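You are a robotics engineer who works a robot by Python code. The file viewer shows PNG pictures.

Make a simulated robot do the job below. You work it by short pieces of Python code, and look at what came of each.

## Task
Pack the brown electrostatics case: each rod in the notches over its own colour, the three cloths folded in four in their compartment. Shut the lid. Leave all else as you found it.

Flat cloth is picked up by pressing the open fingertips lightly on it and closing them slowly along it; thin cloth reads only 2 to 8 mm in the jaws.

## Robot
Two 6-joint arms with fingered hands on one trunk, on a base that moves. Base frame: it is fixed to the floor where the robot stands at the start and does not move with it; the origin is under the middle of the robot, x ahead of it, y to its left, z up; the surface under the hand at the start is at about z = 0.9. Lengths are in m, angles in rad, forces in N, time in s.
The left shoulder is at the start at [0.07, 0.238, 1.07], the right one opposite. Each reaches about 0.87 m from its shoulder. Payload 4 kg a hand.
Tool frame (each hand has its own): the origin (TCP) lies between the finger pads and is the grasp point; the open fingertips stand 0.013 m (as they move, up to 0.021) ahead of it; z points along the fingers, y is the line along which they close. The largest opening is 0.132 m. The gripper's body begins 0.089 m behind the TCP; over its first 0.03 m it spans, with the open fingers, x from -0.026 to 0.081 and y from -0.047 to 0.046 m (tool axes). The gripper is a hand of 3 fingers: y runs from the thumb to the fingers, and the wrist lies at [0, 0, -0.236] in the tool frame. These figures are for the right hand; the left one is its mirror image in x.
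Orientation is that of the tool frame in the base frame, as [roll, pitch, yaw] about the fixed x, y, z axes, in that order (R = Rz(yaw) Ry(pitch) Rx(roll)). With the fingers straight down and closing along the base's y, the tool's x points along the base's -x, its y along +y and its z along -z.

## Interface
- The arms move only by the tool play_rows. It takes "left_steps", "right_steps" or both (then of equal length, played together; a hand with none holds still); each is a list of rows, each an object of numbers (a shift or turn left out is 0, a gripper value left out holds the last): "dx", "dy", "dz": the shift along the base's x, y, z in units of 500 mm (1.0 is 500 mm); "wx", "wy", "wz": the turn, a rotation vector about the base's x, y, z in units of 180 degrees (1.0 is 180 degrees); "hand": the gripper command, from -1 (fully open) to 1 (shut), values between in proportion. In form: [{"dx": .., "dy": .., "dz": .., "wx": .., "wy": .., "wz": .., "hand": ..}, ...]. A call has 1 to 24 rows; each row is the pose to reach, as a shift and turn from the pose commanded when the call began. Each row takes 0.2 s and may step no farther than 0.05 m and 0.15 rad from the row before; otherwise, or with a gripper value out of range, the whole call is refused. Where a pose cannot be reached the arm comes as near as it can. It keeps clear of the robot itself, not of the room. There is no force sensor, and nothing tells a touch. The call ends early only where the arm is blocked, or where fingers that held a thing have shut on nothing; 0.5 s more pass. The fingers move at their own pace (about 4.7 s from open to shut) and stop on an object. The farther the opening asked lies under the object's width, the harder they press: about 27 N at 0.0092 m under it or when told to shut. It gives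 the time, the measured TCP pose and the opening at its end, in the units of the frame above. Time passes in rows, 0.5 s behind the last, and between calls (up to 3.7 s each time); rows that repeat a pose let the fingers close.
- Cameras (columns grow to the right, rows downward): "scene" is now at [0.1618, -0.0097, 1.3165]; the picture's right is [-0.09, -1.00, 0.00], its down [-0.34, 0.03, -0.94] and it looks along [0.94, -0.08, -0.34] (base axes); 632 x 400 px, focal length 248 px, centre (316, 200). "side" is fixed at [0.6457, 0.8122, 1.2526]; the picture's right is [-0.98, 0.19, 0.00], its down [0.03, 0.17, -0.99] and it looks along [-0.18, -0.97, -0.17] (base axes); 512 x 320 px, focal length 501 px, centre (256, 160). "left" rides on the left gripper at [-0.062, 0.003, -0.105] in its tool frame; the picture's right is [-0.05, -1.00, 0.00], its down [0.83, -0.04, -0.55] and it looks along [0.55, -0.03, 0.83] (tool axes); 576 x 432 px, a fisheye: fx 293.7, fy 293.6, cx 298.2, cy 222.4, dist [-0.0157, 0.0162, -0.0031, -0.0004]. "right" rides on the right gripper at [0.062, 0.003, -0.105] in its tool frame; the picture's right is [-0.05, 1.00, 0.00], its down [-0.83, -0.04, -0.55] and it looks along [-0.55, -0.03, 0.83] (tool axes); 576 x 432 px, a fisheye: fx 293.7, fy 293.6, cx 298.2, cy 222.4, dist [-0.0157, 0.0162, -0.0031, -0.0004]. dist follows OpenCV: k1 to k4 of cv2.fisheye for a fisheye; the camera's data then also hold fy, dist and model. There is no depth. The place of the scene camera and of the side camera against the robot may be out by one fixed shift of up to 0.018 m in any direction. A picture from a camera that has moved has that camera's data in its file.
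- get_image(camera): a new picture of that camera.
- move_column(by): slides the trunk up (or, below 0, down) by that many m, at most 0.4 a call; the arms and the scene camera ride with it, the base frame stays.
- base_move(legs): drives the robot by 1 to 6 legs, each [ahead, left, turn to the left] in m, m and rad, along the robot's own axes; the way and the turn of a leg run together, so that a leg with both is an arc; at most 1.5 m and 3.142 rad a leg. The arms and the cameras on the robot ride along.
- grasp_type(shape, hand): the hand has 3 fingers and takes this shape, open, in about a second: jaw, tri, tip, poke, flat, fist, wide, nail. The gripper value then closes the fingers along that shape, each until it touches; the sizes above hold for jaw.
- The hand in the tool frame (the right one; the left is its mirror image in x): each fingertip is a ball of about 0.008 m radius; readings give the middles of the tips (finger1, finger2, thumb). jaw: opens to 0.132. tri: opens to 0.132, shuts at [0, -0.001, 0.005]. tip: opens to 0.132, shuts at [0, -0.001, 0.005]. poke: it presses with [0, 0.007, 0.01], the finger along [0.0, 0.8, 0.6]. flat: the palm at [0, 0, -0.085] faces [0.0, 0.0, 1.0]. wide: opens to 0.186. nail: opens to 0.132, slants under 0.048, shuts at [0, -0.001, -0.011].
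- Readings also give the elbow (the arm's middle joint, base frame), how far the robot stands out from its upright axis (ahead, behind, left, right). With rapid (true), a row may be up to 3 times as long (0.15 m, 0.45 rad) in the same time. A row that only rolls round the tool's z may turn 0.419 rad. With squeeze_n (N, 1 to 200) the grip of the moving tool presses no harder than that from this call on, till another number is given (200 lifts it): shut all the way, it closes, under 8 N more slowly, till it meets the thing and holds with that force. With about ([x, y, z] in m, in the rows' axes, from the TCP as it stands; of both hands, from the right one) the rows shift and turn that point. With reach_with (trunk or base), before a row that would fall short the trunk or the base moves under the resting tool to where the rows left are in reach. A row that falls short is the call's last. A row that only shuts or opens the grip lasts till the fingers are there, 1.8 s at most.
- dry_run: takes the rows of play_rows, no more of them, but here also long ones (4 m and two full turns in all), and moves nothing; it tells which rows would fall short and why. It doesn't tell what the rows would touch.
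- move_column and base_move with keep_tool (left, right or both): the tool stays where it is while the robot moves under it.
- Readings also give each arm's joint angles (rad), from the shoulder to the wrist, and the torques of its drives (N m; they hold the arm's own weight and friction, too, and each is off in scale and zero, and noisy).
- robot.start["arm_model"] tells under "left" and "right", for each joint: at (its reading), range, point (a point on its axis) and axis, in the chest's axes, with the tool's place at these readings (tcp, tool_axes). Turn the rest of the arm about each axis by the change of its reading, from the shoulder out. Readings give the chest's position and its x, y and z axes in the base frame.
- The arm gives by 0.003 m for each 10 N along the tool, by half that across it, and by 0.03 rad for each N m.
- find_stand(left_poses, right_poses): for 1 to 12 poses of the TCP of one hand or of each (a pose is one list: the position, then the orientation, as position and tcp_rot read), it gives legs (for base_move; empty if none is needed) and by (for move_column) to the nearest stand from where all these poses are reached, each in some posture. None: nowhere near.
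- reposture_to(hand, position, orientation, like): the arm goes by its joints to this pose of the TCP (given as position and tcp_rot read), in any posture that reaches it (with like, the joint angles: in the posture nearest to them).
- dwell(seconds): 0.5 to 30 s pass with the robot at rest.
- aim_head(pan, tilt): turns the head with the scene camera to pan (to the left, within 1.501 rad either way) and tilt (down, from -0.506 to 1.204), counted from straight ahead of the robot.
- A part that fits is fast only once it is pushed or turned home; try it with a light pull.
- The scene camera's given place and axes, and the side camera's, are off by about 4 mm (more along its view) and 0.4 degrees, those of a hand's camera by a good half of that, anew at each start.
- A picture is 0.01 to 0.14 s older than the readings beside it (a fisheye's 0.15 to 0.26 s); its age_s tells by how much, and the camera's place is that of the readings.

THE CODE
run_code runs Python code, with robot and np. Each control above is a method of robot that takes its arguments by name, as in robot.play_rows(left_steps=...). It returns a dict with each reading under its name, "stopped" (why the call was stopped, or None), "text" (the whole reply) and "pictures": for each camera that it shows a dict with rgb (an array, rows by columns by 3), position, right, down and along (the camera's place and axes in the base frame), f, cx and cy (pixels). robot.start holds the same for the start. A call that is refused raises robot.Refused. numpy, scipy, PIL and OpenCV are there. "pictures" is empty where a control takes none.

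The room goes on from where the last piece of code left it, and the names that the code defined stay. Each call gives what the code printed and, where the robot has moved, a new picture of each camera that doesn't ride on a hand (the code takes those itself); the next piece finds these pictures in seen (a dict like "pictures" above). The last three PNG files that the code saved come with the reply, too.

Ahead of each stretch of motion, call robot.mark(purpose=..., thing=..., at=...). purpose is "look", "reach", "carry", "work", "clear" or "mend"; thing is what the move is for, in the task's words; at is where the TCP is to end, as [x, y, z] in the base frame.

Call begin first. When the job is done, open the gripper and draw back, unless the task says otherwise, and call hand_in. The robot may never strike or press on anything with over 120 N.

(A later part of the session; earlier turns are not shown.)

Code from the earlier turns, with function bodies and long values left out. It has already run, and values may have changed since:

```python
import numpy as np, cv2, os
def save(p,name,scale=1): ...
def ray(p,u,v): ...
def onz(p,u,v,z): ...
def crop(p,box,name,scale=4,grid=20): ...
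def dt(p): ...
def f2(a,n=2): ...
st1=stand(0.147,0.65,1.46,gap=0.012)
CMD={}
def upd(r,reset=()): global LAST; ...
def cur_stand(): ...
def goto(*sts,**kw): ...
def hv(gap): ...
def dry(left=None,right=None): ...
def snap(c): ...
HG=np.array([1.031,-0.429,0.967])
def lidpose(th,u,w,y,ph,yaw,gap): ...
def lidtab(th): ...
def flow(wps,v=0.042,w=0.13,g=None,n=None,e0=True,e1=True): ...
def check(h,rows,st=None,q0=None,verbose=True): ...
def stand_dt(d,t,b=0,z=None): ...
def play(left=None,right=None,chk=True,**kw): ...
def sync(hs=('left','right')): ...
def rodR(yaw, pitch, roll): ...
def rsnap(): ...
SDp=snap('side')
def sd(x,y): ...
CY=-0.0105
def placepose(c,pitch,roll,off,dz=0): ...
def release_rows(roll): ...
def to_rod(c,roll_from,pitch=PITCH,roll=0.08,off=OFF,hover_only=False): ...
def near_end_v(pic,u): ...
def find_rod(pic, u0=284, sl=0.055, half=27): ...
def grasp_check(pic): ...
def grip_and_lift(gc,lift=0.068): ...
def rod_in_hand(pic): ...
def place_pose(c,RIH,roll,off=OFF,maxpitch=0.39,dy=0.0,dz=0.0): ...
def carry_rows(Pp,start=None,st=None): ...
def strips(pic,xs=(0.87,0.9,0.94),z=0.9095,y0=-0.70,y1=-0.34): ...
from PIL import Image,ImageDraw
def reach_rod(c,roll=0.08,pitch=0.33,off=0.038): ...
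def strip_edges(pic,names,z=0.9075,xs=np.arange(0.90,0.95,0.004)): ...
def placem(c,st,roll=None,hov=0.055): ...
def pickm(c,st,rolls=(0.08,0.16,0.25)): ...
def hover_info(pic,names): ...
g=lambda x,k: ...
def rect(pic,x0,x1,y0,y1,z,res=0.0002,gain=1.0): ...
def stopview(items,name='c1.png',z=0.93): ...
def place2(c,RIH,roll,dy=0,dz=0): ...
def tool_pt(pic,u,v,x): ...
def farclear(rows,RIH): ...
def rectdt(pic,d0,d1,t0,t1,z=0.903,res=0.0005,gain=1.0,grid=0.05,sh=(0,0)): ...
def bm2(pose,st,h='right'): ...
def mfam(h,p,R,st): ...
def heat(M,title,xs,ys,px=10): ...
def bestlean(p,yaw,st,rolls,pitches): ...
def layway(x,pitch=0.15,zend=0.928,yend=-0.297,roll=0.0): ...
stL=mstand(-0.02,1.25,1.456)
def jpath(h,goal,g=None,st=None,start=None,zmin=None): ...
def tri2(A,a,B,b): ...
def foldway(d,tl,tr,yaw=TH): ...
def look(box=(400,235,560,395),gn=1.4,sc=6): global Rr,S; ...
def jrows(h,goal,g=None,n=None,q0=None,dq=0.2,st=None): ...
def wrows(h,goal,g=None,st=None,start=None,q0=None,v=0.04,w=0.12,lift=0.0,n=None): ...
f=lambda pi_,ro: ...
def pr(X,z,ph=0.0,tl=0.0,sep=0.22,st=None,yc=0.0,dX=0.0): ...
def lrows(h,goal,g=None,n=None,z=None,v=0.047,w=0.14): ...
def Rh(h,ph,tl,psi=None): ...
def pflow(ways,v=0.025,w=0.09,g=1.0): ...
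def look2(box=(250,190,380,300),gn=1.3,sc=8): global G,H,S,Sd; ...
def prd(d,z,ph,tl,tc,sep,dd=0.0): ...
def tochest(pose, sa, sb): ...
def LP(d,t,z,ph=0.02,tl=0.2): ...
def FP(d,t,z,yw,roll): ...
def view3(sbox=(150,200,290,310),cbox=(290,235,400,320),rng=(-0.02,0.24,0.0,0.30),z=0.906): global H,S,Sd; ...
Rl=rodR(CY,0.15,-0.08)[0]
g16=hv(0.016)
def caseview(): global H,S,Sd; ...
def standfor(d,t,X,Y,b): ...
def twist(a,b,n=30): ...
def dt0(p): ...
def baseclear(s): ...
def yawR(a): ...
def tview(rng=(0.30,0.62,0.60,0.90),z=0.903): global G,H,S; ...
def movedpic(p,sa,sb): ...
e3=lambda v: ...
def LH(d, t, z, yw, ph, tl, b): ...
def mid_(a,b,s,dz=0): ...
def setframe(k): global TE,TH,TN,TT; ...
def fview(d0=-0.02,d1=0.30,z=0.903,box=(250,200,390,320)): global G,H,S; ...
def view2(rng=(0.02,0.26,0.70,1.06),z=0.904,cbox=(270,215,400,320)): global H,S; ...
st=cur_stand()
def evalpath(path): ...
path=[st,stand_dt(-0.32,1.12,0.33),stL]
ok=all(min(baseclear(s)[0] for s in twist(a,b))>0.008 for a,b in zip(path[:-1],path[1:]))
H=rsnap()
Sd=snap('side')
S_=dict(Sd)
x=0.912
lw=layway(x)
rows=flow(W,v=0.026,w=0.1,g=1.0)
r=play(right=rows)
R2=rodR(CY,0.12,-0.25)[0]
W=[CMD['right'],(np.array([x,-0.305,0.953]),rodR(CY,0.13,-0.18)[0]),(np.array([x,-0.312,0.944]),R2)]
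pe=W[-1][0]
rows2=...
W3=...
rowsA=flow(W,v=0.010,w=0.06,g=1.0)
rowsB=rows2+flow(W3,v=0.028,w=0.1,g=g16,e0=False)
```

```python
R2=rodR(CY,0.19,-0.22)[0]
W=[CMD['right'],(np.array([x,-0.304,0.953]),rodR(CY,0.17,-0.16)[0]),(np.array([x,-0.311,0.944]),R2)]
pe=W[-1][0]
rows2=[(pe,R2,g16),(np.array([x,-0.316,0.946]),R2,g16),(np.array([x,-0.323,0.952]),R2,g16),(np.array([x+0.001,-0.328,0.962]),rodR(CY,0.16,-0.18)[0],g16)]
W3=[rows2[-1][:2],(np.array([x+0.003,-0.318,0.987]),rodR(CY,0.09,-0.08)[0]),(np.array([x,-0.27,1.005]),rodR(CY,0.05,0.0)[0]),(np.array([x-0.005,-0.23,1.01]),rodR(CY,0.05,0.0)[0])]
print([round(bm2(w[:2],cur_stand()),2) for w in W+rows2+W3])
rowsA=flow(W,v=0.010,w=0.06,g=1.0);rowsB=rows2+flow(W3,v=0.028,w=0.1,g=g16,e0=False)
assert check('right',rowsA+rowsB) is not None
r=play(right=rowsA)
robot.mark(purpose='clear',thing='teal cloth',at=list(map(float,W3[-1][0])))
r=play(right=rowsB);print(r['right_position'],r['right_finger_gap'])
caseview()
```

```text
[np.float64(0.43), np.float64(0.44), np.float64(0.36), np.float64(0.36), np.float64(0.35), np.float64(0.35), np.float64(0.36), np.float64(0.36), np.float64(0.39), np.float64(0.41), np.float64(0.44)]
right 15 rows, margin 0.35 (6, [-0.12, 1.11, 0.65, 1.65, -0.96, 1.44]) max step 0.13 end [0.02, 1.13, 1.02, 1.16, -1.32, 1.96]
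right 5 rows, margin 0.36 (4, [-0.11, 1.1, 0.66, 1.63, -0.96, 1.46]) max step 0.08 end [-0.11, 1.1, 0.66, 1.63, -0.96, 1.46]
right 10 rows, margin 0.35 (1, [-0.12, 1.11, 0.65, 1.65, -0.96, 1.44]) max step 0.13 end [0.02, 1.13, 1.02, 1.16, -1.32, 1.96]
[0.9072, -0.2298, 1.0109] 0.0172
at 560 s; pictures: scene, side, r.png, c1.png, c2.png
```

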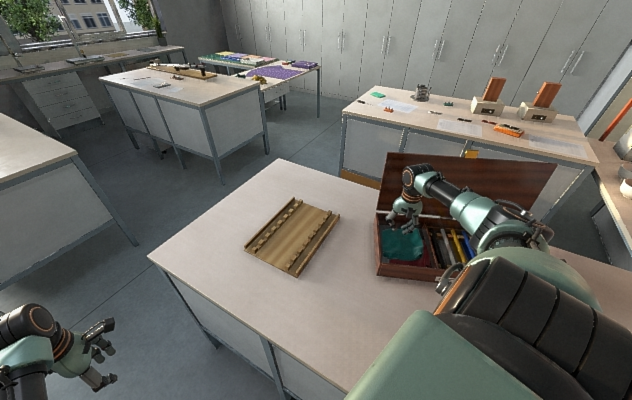

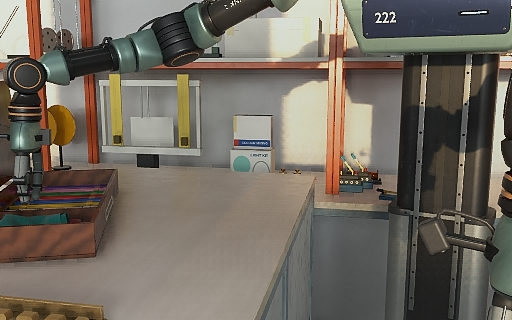

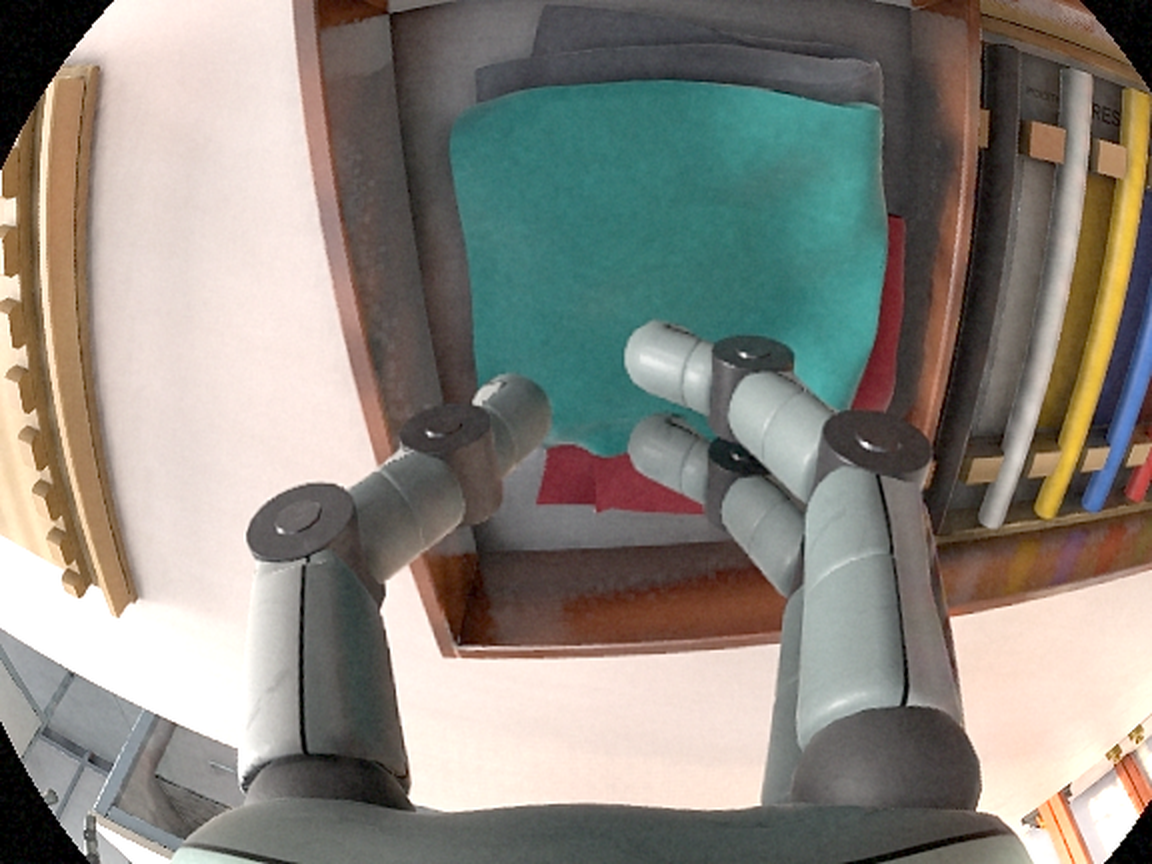

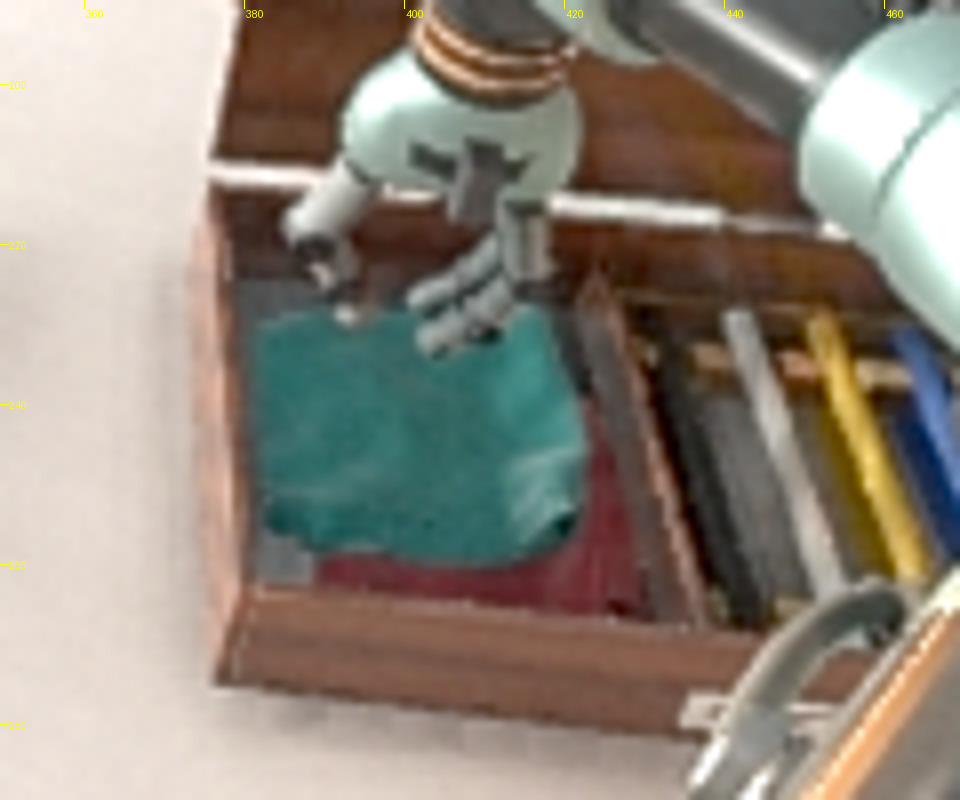

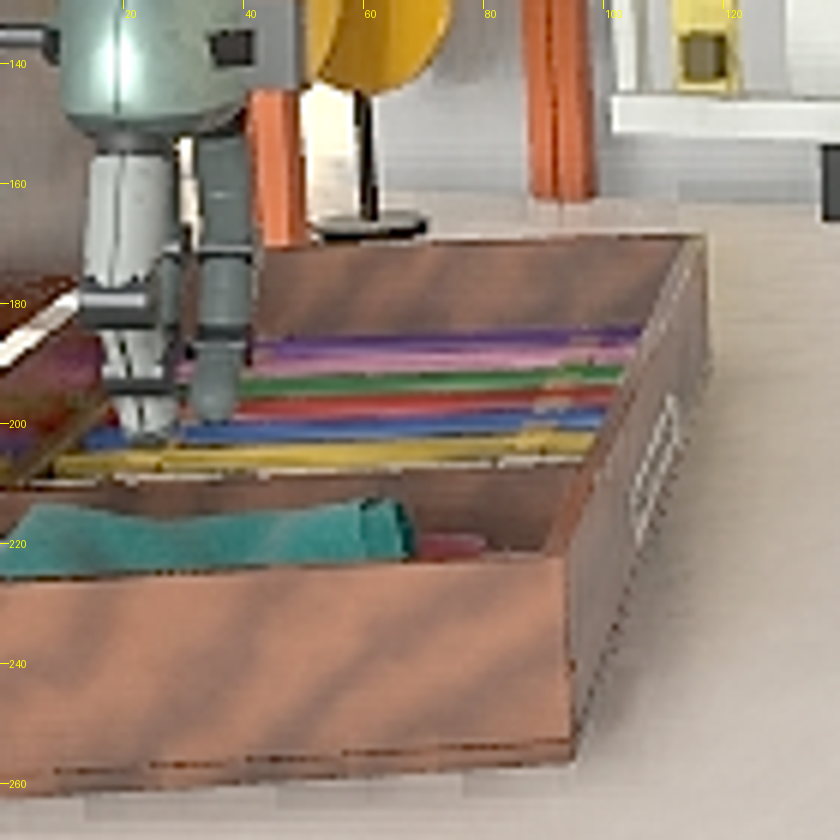

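```python
print('near-left top corner',f2(onz(H,443/2,657/2,0.967),4))
print('front wall outer top',f2(onz(H,780/2,645/2,0.967),4),f2(onz(H,1150/2,565/2,0.967),4))
print('left wall outer top',f2(onz(H,293/2,10/2,0.967),4),f2(onz(H,330/2,280/2,0.967),4))
for k in('GREY_IN',):
    Image.fromarray(rect(globals()[k],0.75,1.05,-0.50,-0.12,0.967,res=0.0005,gain=1.3)).save('c2.png')
Image.fromarray(rect(H,0.75,1.05,-0.50,-0.12,0.967,res=0.0005,gain=1.3)).save('c1.png')
A=Image.open('c1.png');B=Image.open('c2.png');W_=Image.new('RGB',(A.width*2,A.height));W_.paste(B,(0,0));W_.paste(A,(A.width,0));W_.save('c1.png')
Sd=snap('side');a=np.hstack([SDp['rgb'][150:280,0:140],Sd['rgb'][150:280,0:140]]);Image.fromarray(a).resize((1680,780),Image.BICUBIC).save('c2.png')
print(HG,st1,CY)
```

```text
near-left top corner [0.7733, -0.1586, 0.967]
front wall outer top [0.7717, -0.3001, 0.967] [0.7775, -0.5303, 0.967]
left wall outer top [1.0109, -0.1587, 0.967] [0.9322, -0.1581, 0.967]
[ 1.031 -0.429  0.967] (np.float64(0.16277501000707656), np.float64(0.09244577306674556), np.float64(0.26336442772389107), 1.46) -0.0105
at 560 s; pictures: c1.png, c2.png
```

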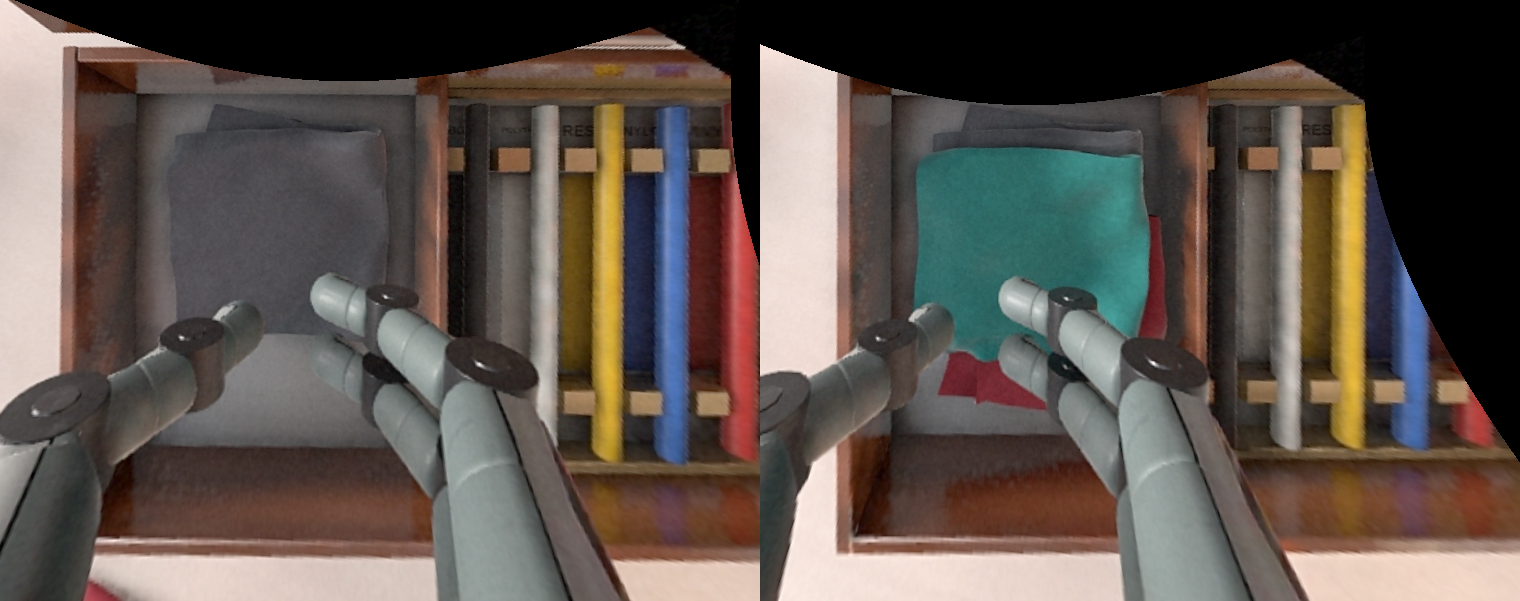

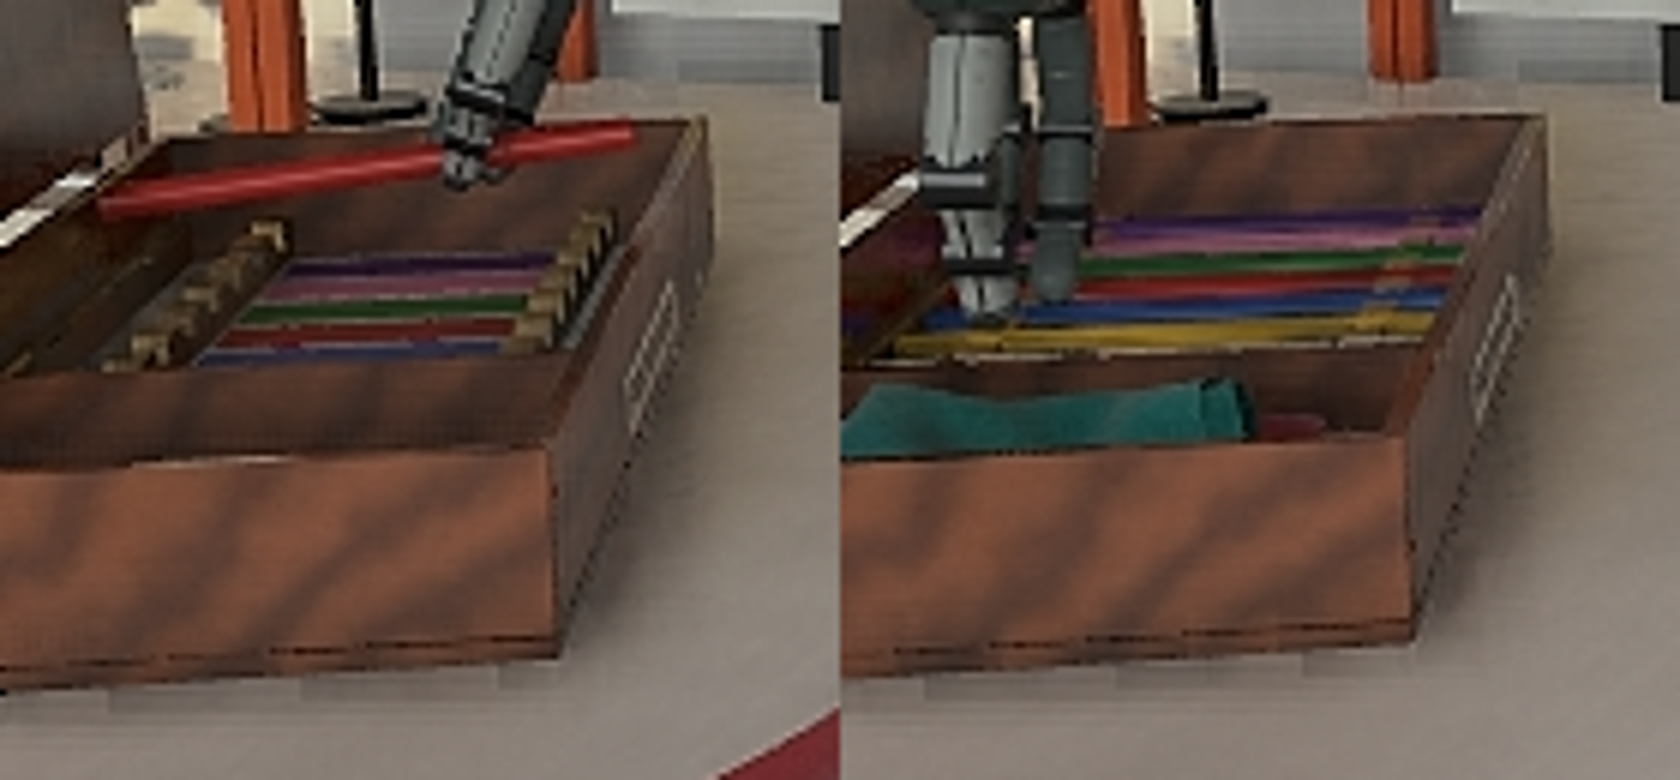

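```python
HG=np.array([1.033,-0.436,0.967]);CY=-0.003
st=cur_stand();s1=(st1[0]+0.002,st1[1]-0.007,st1[2],st[3])
grip=lidpose(96.5,.195,-0.009,0.225,40.5,-0.28,.060)
over=(grip[0]+[-0.004,0,0.048],grip[1]);pre=(grip[0]+[-0.075,0.005,0.045],grip[1])
print(grip[0],[round(bm2(p_,s_),2) for p_ in(grip,over,pre) for s_ in(st,s1)])
print([round(bm2(pre,s_),2) for s_ in twist(st,s1,8)],min(baseclear(s)[0] for s in twist(st,s1)))
print([(th,round(bm2(lidtab(th),s1),2)) for th in(96,90,80,70,60,50,40,31,25)])
for th,u,w,ph in((20,.259,-.009,19),(10,.265,-.009,17),(0,.268,-.014,15),(0,.295,-.014,15)):
    print(th,round(bm2(lidpose(th,u,w,0,ph,-.22,.034),s1),2))
W=[CMD['right'],mid_(CMD['right'],pre,0.5),pre]
W[1]=(np.array([0.935,-0.2,1.125]),W[1][1])
rows=flow(W,v=0.04,w=0.14,g=hv(0.06));check('right',rows)
for x_ in rows: print(f2(x_[0],3),'cam',f2(x_[0]+x_[1]@[0.083,0,-0.105],3),'fing',f2(x_[0]+x_[1]@[0,0.06,-0.04],3))
print(f2(dt(tochest(CMD['left'],st,s1)[0])),CMD['left'][0][2])
```

```text
[ 1.0689 -0.2099  1.1935] [np.float64(0.44), np.float64(0.45), np.float64(0.34), np.float64(0.56), -1, np.float64(0.64)]
[-1, np.float64(0.19), np.float64(0.5), np.float64(0.62), np.float64(0.63), np.float64(0.65), np.float64(0.68), np.float64(0.64)] 0.008
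[(96, np.float64(0.46)), (90, np.float64(0.63)), (80, np.float64(0.62)), (70, np.float64(0.71)), (60, np.float64(0.85)), (50, np.float64(0.64)), (40, np.float64(0.43)), (31, np.float64(0.35)), (25, np.float64(0.27))]
20 0.39
10 0.46
0 0.4
0 0.4
right row 8 no ik [0.955, -0.2, 1.173]
[0.908, -0.226, 1.02] cam [0.984, -0.218, 1.13] fing [0.908, -0.285, 1.062]
[0.911, -0.219, 1.037] cam [0.982, -0.197, 1.149] fing [0.915, -0.274, 1.084]
[0.915, -0.212, 1.057] cam [0.978, -0.174, 1.168] fing [0.924, -0.263, 1.107]
[0.92, -0.207, 1.076] cam [0.974, -0.153, 1.187] fing [0.932, -0.252, 1.131]
[0.926, -0.203, 1.096] cam [0.969, -0.135, 1.203] fing [0.941, -0.242, 1.154]
[0.932, -0.2, 1.115] cam [0.963, -0.121, 1.218] fing [0.949, -0.234, 1.177]
[0.938, -0.2, 1.135] cam [0.957, -0.11, 1.232] fing [0.957, -0.227, 1.199]
[0.946, -0.2, 1.154] cam [0.951, -0.102, 1.245] fing [0.965, -0.22, 1.221]
[0.955, -0.2, 1.173] cam [0.946, -0.096, 1.256] fing [0.973, -0.213, 1.242]
[0.966, -0.201, 1.193] cam [0.941, -0.092, 1.267] fing [0.982, -0.206, 1.263]
[0.977, -0.202, 1.212] cam [0.938, -0.092, 1.276] fing [0.991, -0.201, 1.282]
[0.988, -0.204, 1.229] cam [0.935, -0.094, 1.285] fing [0.999, -0.196, 1.3]
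[0.994, -0.205, 1.239] cam [0.935, -0.096, 1.289] fing [1.004, -0.194, 1.309]
[0.07, 0.62] 0.9990812416038904
at 560 s; pictures: none, as the robot has not moved
```

```python
T=twist(st,s1,8)
for P1 in([1.0,-0.12,1.2],[1.02,-0.10,1.2],[1.03,-0.09,1.195],[1.04,-0.09,1.195]):
    pp=(np.array(P1),grip[1]);print(P1,[round(float(bm2(pp,s_)),2) for s_ in T])
pp=(np.array([1.03,-0.09,1.195]),grip[1])
W=[CMD['right'],(np.array([0.945,-0.14,1.085]),mid_(CMD['right'],pp,0.45)[1]),pp]
rows=flow(W,v=0.04,w=0.14,g=hv(0.06));check('right',rows)
for x_ in rows: print(f2(x_[0],3),'cam',f2(x_[0]+x_[1]@[0.083,0,-0.105],3),'fing',f2(x_[0]+x_[1]@[-0.012,0.04,0.005],3),'knuckle',f2(x_[0]+x_[1]@[-0.02,0.065,-0.04],3))
print(dry(right=rows)[:100])
```

```text
[1.0, -0.12, 1.2] [0.56, 0.57, 0.59, 0.63, 0.67, 0.6, 0.52, 0.43]
[1.02, -0.1, 1.2] [0.58, 0.6, 0.64, 0.68, 0.66, 0.57, 0.49, 0.41]
[1.03, -0.09, 1.195] [0.6, 0.64, 0.68, 0.72, 0.64, 0.56, 0.48, 0.4]
[1.04, -0.09, 1.195] [0.63, 0.67, 0.71, 0.73, 0.65, 0.56, 0.48, 0.41]
right 13 rows, margin 0.39 (6, [0.34, 0.87, 1.32, 0.3, -1.62, 1.46]) max step 0.15 end [0.44, 0.82, 1.36, -0.01, -1.4, 0.8]
[0.909, -0.22, 1.016] cam [0.985, -0.212, 1.127] fing [0.9, -0.26, 1.012] knuckle [0.89, -0.284, 1.058]
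[0.914, -0.201, 1.028] cam [0.985, -0.179, 1.14] fing [0.909, -0.243, 1.027] knuckle [0.9, -0.265, 1.073]
[0.921, -0.183, 1.042] cam [0.984, -0.144, 1.154] fing [0.92, -0.225, 1.044] knuckle [0.912, -0.244, 1.091]
[0.929, -0.166, 1.056] cam [0.983, -0.112, 1.167] fing [0.932, -0.207, 1.061] knuckle [0.924, -0.224, 1.11]
[0.937, -0.151, 1.071] cam [0.98, -0.084, 1.178] fing [0.945, -0.191, 1.079] knuckle [0.937, -0.205, 1.129]
[0.946, -0.139, 1.086] cam [0.977, -0.06, 1.189] fing [0.958, -0.178, 1.098] knuckle [0.949, -0.188, 1.148]
[0.956, -0.129, 1.102] cam [0.974, -0.039, 1.199] fing [0.972, -0.165, 1.117] knuckle [0.962, -0.172, 1.167]
[0.967, -0.119, 1.118] cam [0.972, -0.02, 1.209] fing [0.986, -0.152, 1.136] knuckle [0.976, -0.157, 1.187]
[0.98, -0.11, 1.135] cam [0.97, -0.005, 1.218] fing [1.002, -0.139, 1.156] knuckle [0.99, -0.141, 1.206]
[0.993, -0.102, 1.152] cam [0.969, 0.007, 1.226] fing [1.018, -0.127, 1.176] knuckle [1.004, -0.127, 1.226]
[1.008, -0.096, 1.17] cam [0.969, 0.015, 1.234] fing [1.034, -0.116, 1.196] knuckle [1.018, -0.114, 1.246]
[1.022, -0.092, 1.186] cam [0.97, 0.018, 1.242] fing [1.049, -0.107, 1.214] knuckle [1.032, -0.103, 1.263]
[1.03, -0.09, 1.195] cam [0.971, 0.019, 1.246] fing [1.057, -0.103, 1.224] knuckle [1.039, -0.098, 1.273]
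every row is in reach
right fingertips at the last pose, as now bent (base frame): [[1.047, -0.08, 1
at 560 s; pictures: scene, side
```

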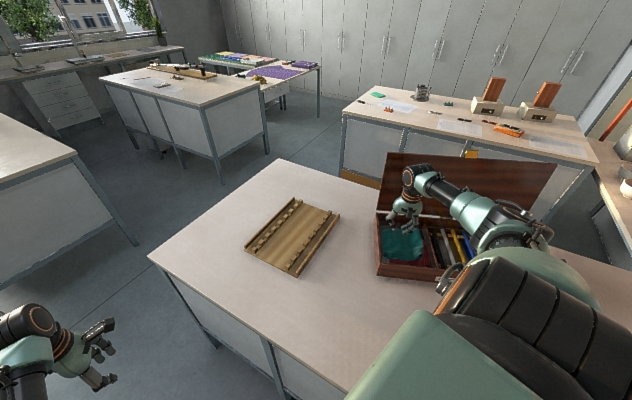

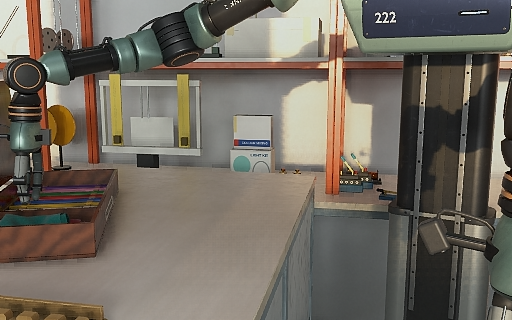

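```python
robot.mark(purpose='reach',thing='lid of the case',at=list(map(float,grip[0])))
r=play(right=rows)
r=goto(s1,keep_tool='right');print(r['stopped'],cur_stand(),s1,r['right_position'])
r=robot.aim_head(pan=-0.6,tilt=0.7);upd(r,('left','right'));sync()
H=rsnap();save(H,'r.png',2)
S=snap('scene');S_=dict(S);S_['rgb']=g(S['rgb'].astype(float),1.4);crop(S_,(250,100,500,310),'c1.png',5,20)
```

```text
right 13 rows, margin 0.39 (6, [0.34, 0.87, 1.32, 0.3, -1.62, 1.46]) max step 0.15 end [0.44, 0.82, 1.36, -0.01, -1.4, 0.8]
None (0.1659, 0.0845, np.float64(0.25982293353213787), 1.456) (np.float64(0.16477501000707656), np.float64(0.08544577306674556), np.float64(0.26336442772389107), 1.456) [1.029, -0.0935, 1.1956]
left sync shift [0.0015, 0.0015, 0.0] 0.0018
right sync shift [0.0003, -0.0006, -0.0] 0.0025
at 570 s; pictures: scene, side, r.png, c1.png
```

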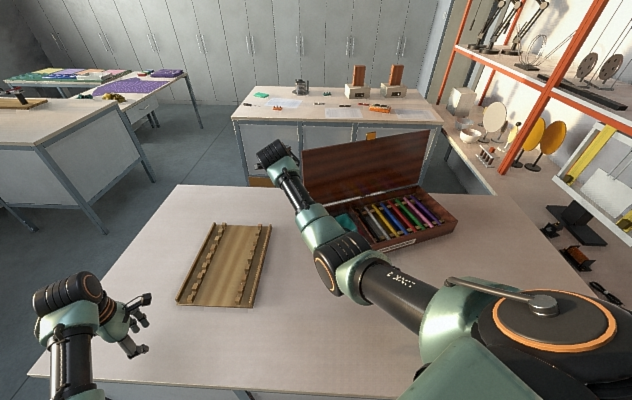

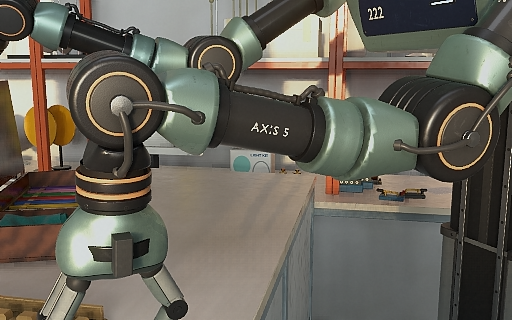

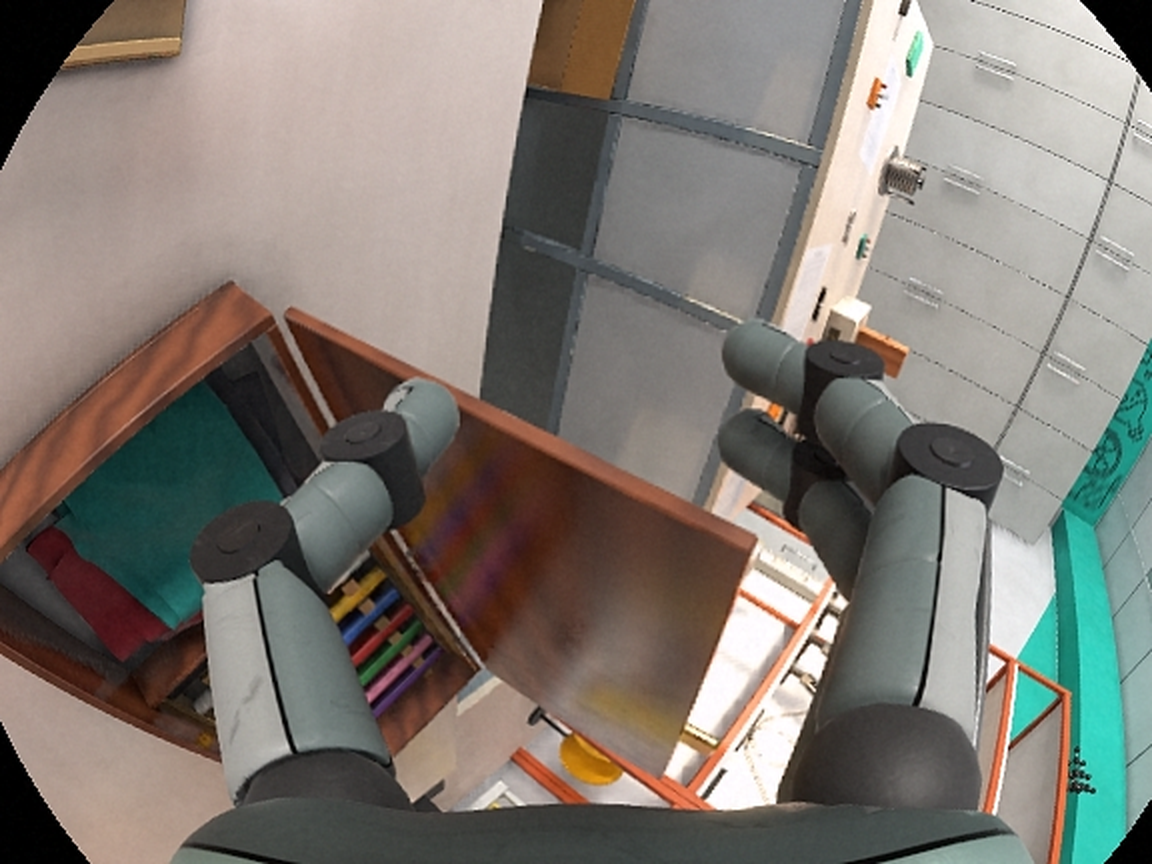

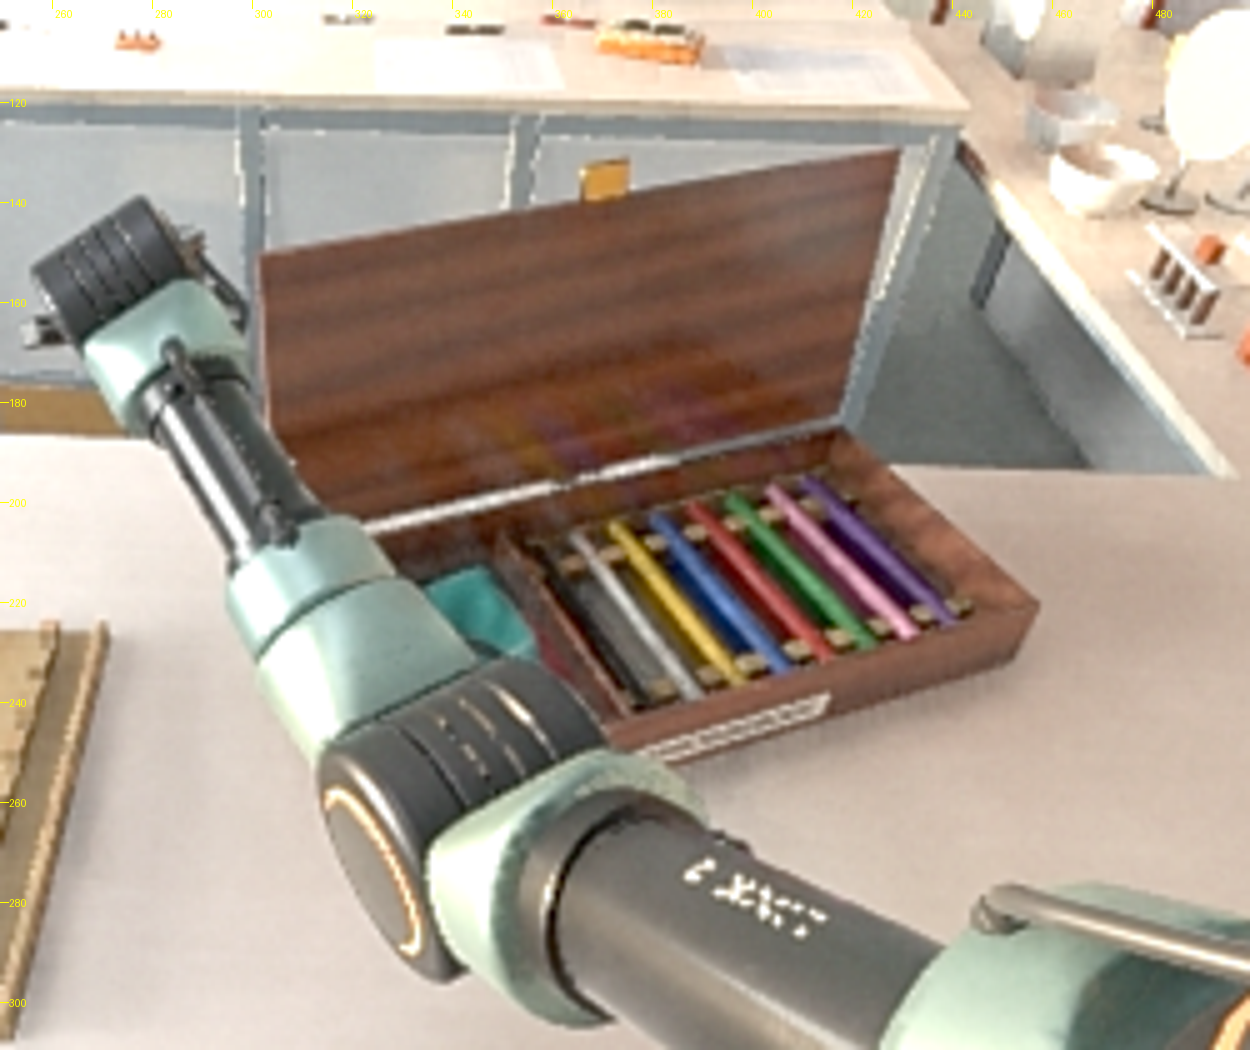

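```python
def ony(p,u,v,y):
    d=ray(p,u,v);o=np.array(p['position']);return o+d*(y-o[1])/d[1]
for nm,uv in[('top inner',(747,553)),('top outer',(757,540)),('bottom inner',(284,318)),('bottom outer',(292,307)),('case back top',(273,318)),('case back bottom',(233,281))]:
    print(nm,[f2(ony(H,uv[0]/2,uv[1]/2,y),4) for y in(-0.156,-0.159,-0.162)])
print(tri2(H,(747/2,553/2),S,(301.7,150.7)))
# tab
print(tri2(H,(712/2,748/2),S,(366,132)),tri2(H,(712/2,748/2),S,(375,131)))
for k_,pp_ in(('grip',grip),):
    for nm,v in(('thumb',[0,-0.0385,0.004]),('f1',[0.012,0.038,0.005]),('f2',[-0.012,0.038,0.005])): print(nm,f2(pp_[0]+pp_[1]@v,4))
print(LAST['right_fingertips'])
```

```text
top inner [[1.0563, -0.156, 1.2286], [1.058, -0.159, 1.2281], [1.0597, -0.162, 1.2276]]
top outer [[1.0619, -0.156, 1.2288], [1.0638, -0.159, 1.2283], [1.0656, -0.162, 1.2278]]
bottom inner [[1.0308, -0.156, 0.9885], [1.032, -0.159, 0.9832], [1.0332, -0.162, 0.9779]]
bottom outer [[1.0383, -0.156, 0.9836], [1.0397, -0.159, 0.9782], [1.0411, -0.162, 0.9728]]
case back top [[1.027, -0.156, 0.9817], [1.0282, -0.159, 0.9763], [1.0293, -0.162, 0.9708]]
case back bottom [[1.0288, -0.156, 0.9122], [1.03, -0.159, 0.9054], [1.0312, -0.162, 0.8985]]
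(array([ 1.0558, -0.1514,  1.2321]), np.float64(0.006896084481082498))
(array([ 1.062 , -0.4051,  1.2573]), np.float64(0.012097115436169648)) (array([ 1.0698, -0.4474,  1.2546]), np.float64(0.006018797335910369))
thumb [1.0468, -0.211, 1.1618]
f1 [1.0997, -0.1998, 1.2172]
f2 [1.0947, -0.2228, 1.2215]
[[0.0124, 0.0374, 0.0067], [-0.0119, 0.0378, 0.0056], [-0.0006, -0.0388, 0.0043]]
at 570 s; pictures: none, as the robot has not moved
```

```python
HG=np.array([1.033,-0.438,0.967])
sl=(grip[0]+[-0.008,-0.004,-0.014],grip[1]);g74=hv(0.074)
W=[CMD['right'],(np.array([1.056,-0.125,1.182]),grip[1]),(np.array([1.061,-0.165,1.180]),grip[1]),sl]
rows=flow(W,v=0.022,g=g74)
r=play(right=rows,squeeze_n=15);print(r['right_position'],r['right_finger_gap'])
H=rsnap();save(H,'r.png',2)
print([(th,f2(lidtab(th)[0],3)) for th in(95,93,90,86,80)])
```

```text
right 8 rows, margin 0.41 (0, [0.88, 0.11, 0.98, -0.42, -1.1, 0.38]) max step 0.09 end [0.93, 0.31, 0.81, -0.2, -0.94, 0.27]
[1.0611, -0.2136, 1.1792] 0.0741
[(95, [1.06, -0.212, 1.189]), (93, [1.053, -0.212, 1.19]), (90, [1.042, -0.212, 1.19]), (86, [1.028, -0.212, 1.19]), (80, [1.005, -0.212, 1.189])]
at 572 s; pictures: scene, side, r.png
```

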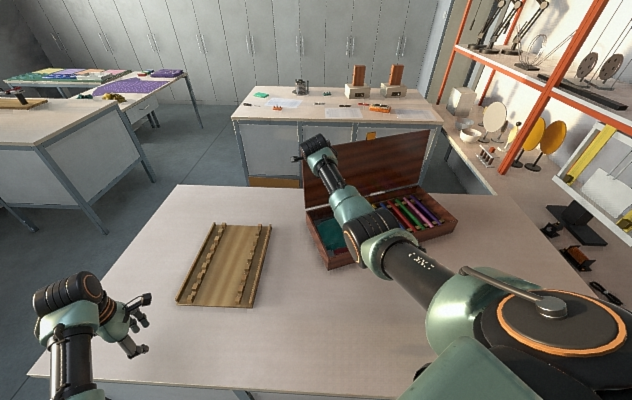

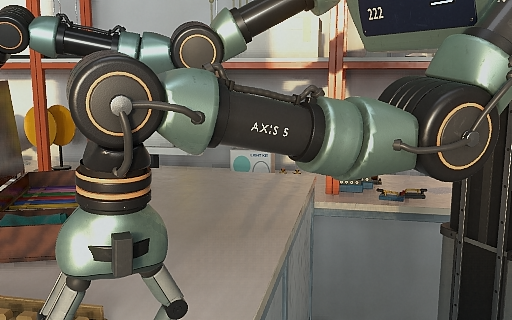

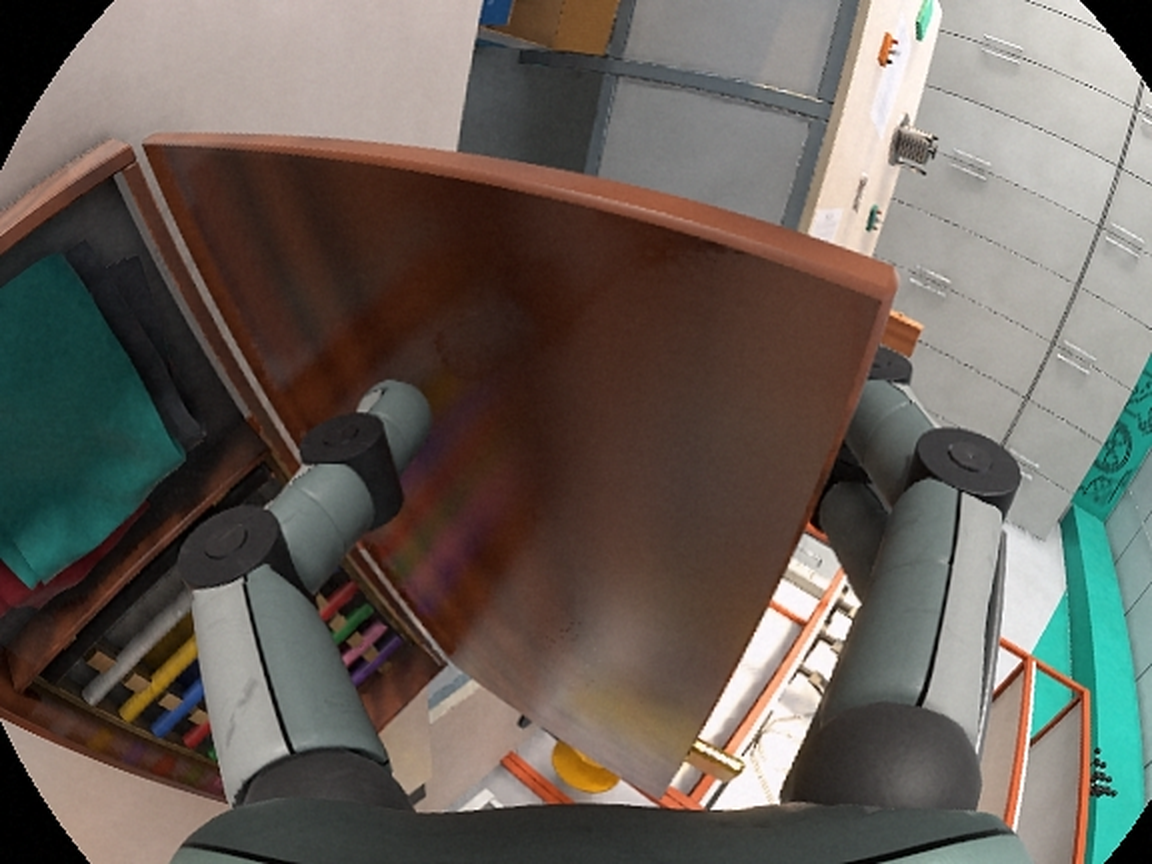

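```python
def lidc(th,gap=None,du=0.0):
    u=np.interp(th,[25,31,50,86,105],[.255,.234,.218,.198,.194])+du
    y=np.interp(th,[25,31,80,105],[0,.008,.225,.225]);ph=np.interp(th,[25,86,105],[20,40,44])
    gp=np.interp(th,[25,50,86,105],[.034,.034,.044,.050]) if gap is None else gap
    return lidpose(th,u,-0.009,y,ph,np.interp(th,[25,86],[-.22,-.28]),gp)
rows=[lidc(th,gp,du) for th,gp,du in((93.8,.068,-.016),(93.5,.062,-.013),(92.8,.056,-.01),(91.6,.051,-.007),(90,.047,-.005),(88,.045,-.004),(85.5,.044,-.003),(83,.044,-.002),(80,.043,-.001),(77.5,.042,0))]
print([f2(x_[0],3) for x_ in rows])
robot.mark(purpose='work',thing='lid of the case (shut it)',at=list(map(float,lidpose(0,.271,-.014,0,15,-.22,.034)[0])))
r=play(right=rows);print(r['right_position'],r['right_finger_gap'],CMD['right'][0],r['right_joint torques'])
H=rsnap();save(H,'r.png',2)
```

```text
[[1.062, -0.212, 1.182], [1.059, -0.212, 1.183], [1.055, -0.212, 1.184], [1.049, -0.212, 1.185], [1.043, -0.212, 1.186], [1.035, -0.212, 1.186], [1.026, -0.212, 1.187], [1.017, -0.212, 1.188], [1.005, -0.212, 1.189], [0.996, -0.223, 1.189]]
right 10 rows, margin 0.48 (0, [0.96, 0.31, 0.78, -0.2, -0.95, 0.26]) max step 0.08 end [0.61, 0.39, 1.33, -0.1, -1.12, 0.31]
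[0.9949, -0.2232, 1.1892] 0.042 [ 0.9958 -0.2228  1.1888] [10.5, 4.12, 0.22, 6.2, -0.56, 0.43, 0.01]
at 575 s; pictures: scene, side, r.png
```

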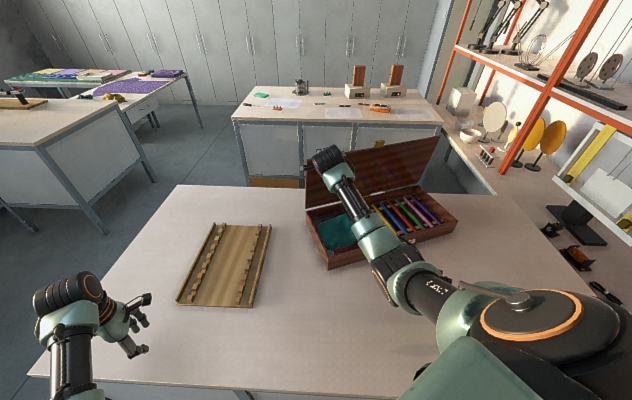

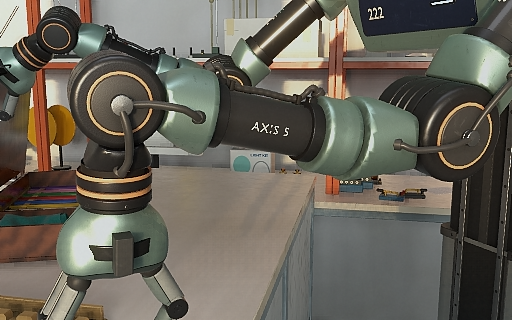

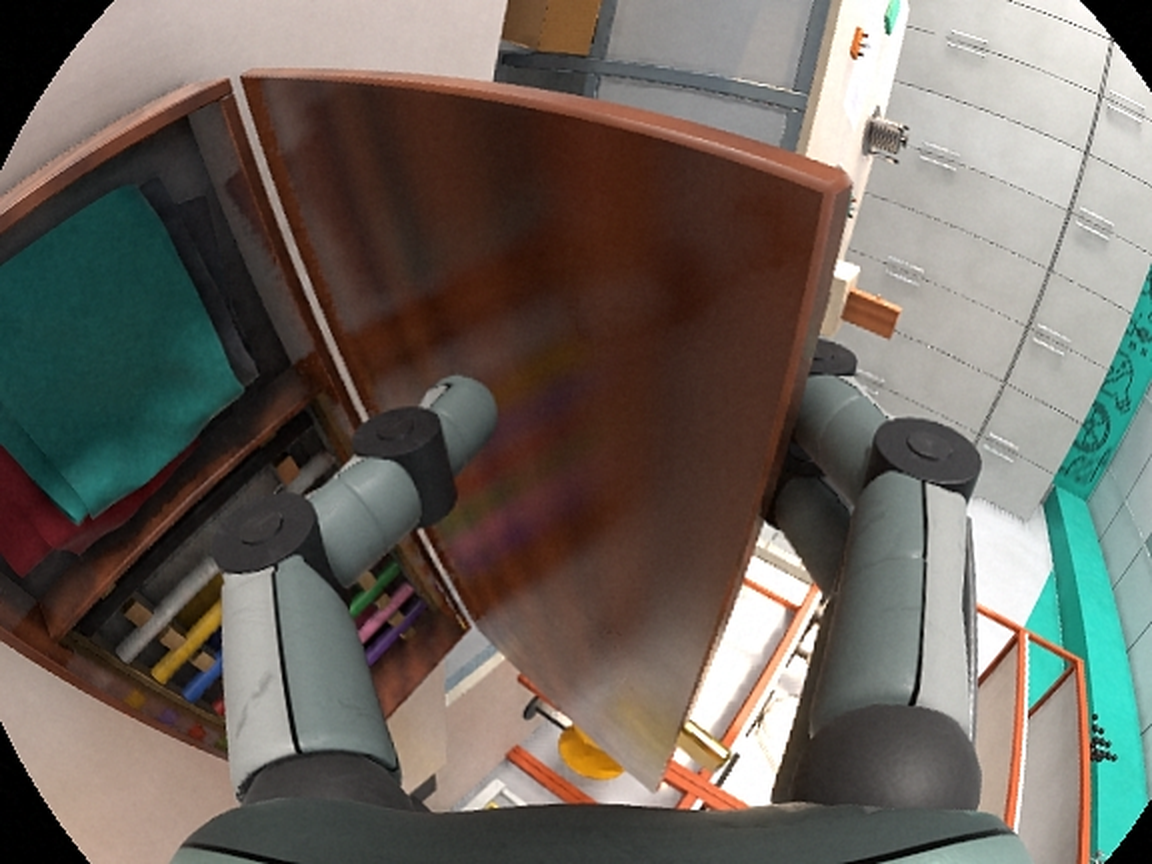

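```python
ths=[76,73]+list(np.linspace(69.5,28,13))+[25]
rows=[lidc(th) for th in ths]+[lidpose(21,.260,-.009,0,19,-.22,.034),lidpose(17.5,.264,-.009,0,18,-.22,.034),lidpose(15.5,.266,-.009,0,17.5,-.22,.034)]
r=play(right=rows);print(r['right_position'],r['right_finger_gap'],CMD['right'][0],r['right_joint torques'])
H=rsnap();save(H,'r.png',2)
S=snap('scene');S_=dict(S);S_['rgb']=g(S['rgb'].astype(float),1.4);crop(S_,(290,170,480,300),'c1.png',6,20)
```

```text
right 19 rows, margin 0.28 (15, [-0.65, 1.29, 1.62, -0.73, -0.57, 2.17]) max step 0.24 end [-0.6, 1.09, 1.55, -0.99, -0.52, 2.23]
[0.7782, -0.4362, 1.0542] 0.0354 [ 0.7782 -0.4364  1.0549] [1.81, 10.08, 0.31, 2.88, -0.72, -1.06, 0.05]
at 579 s; pictures: scene, side, r.png, c1.png
```

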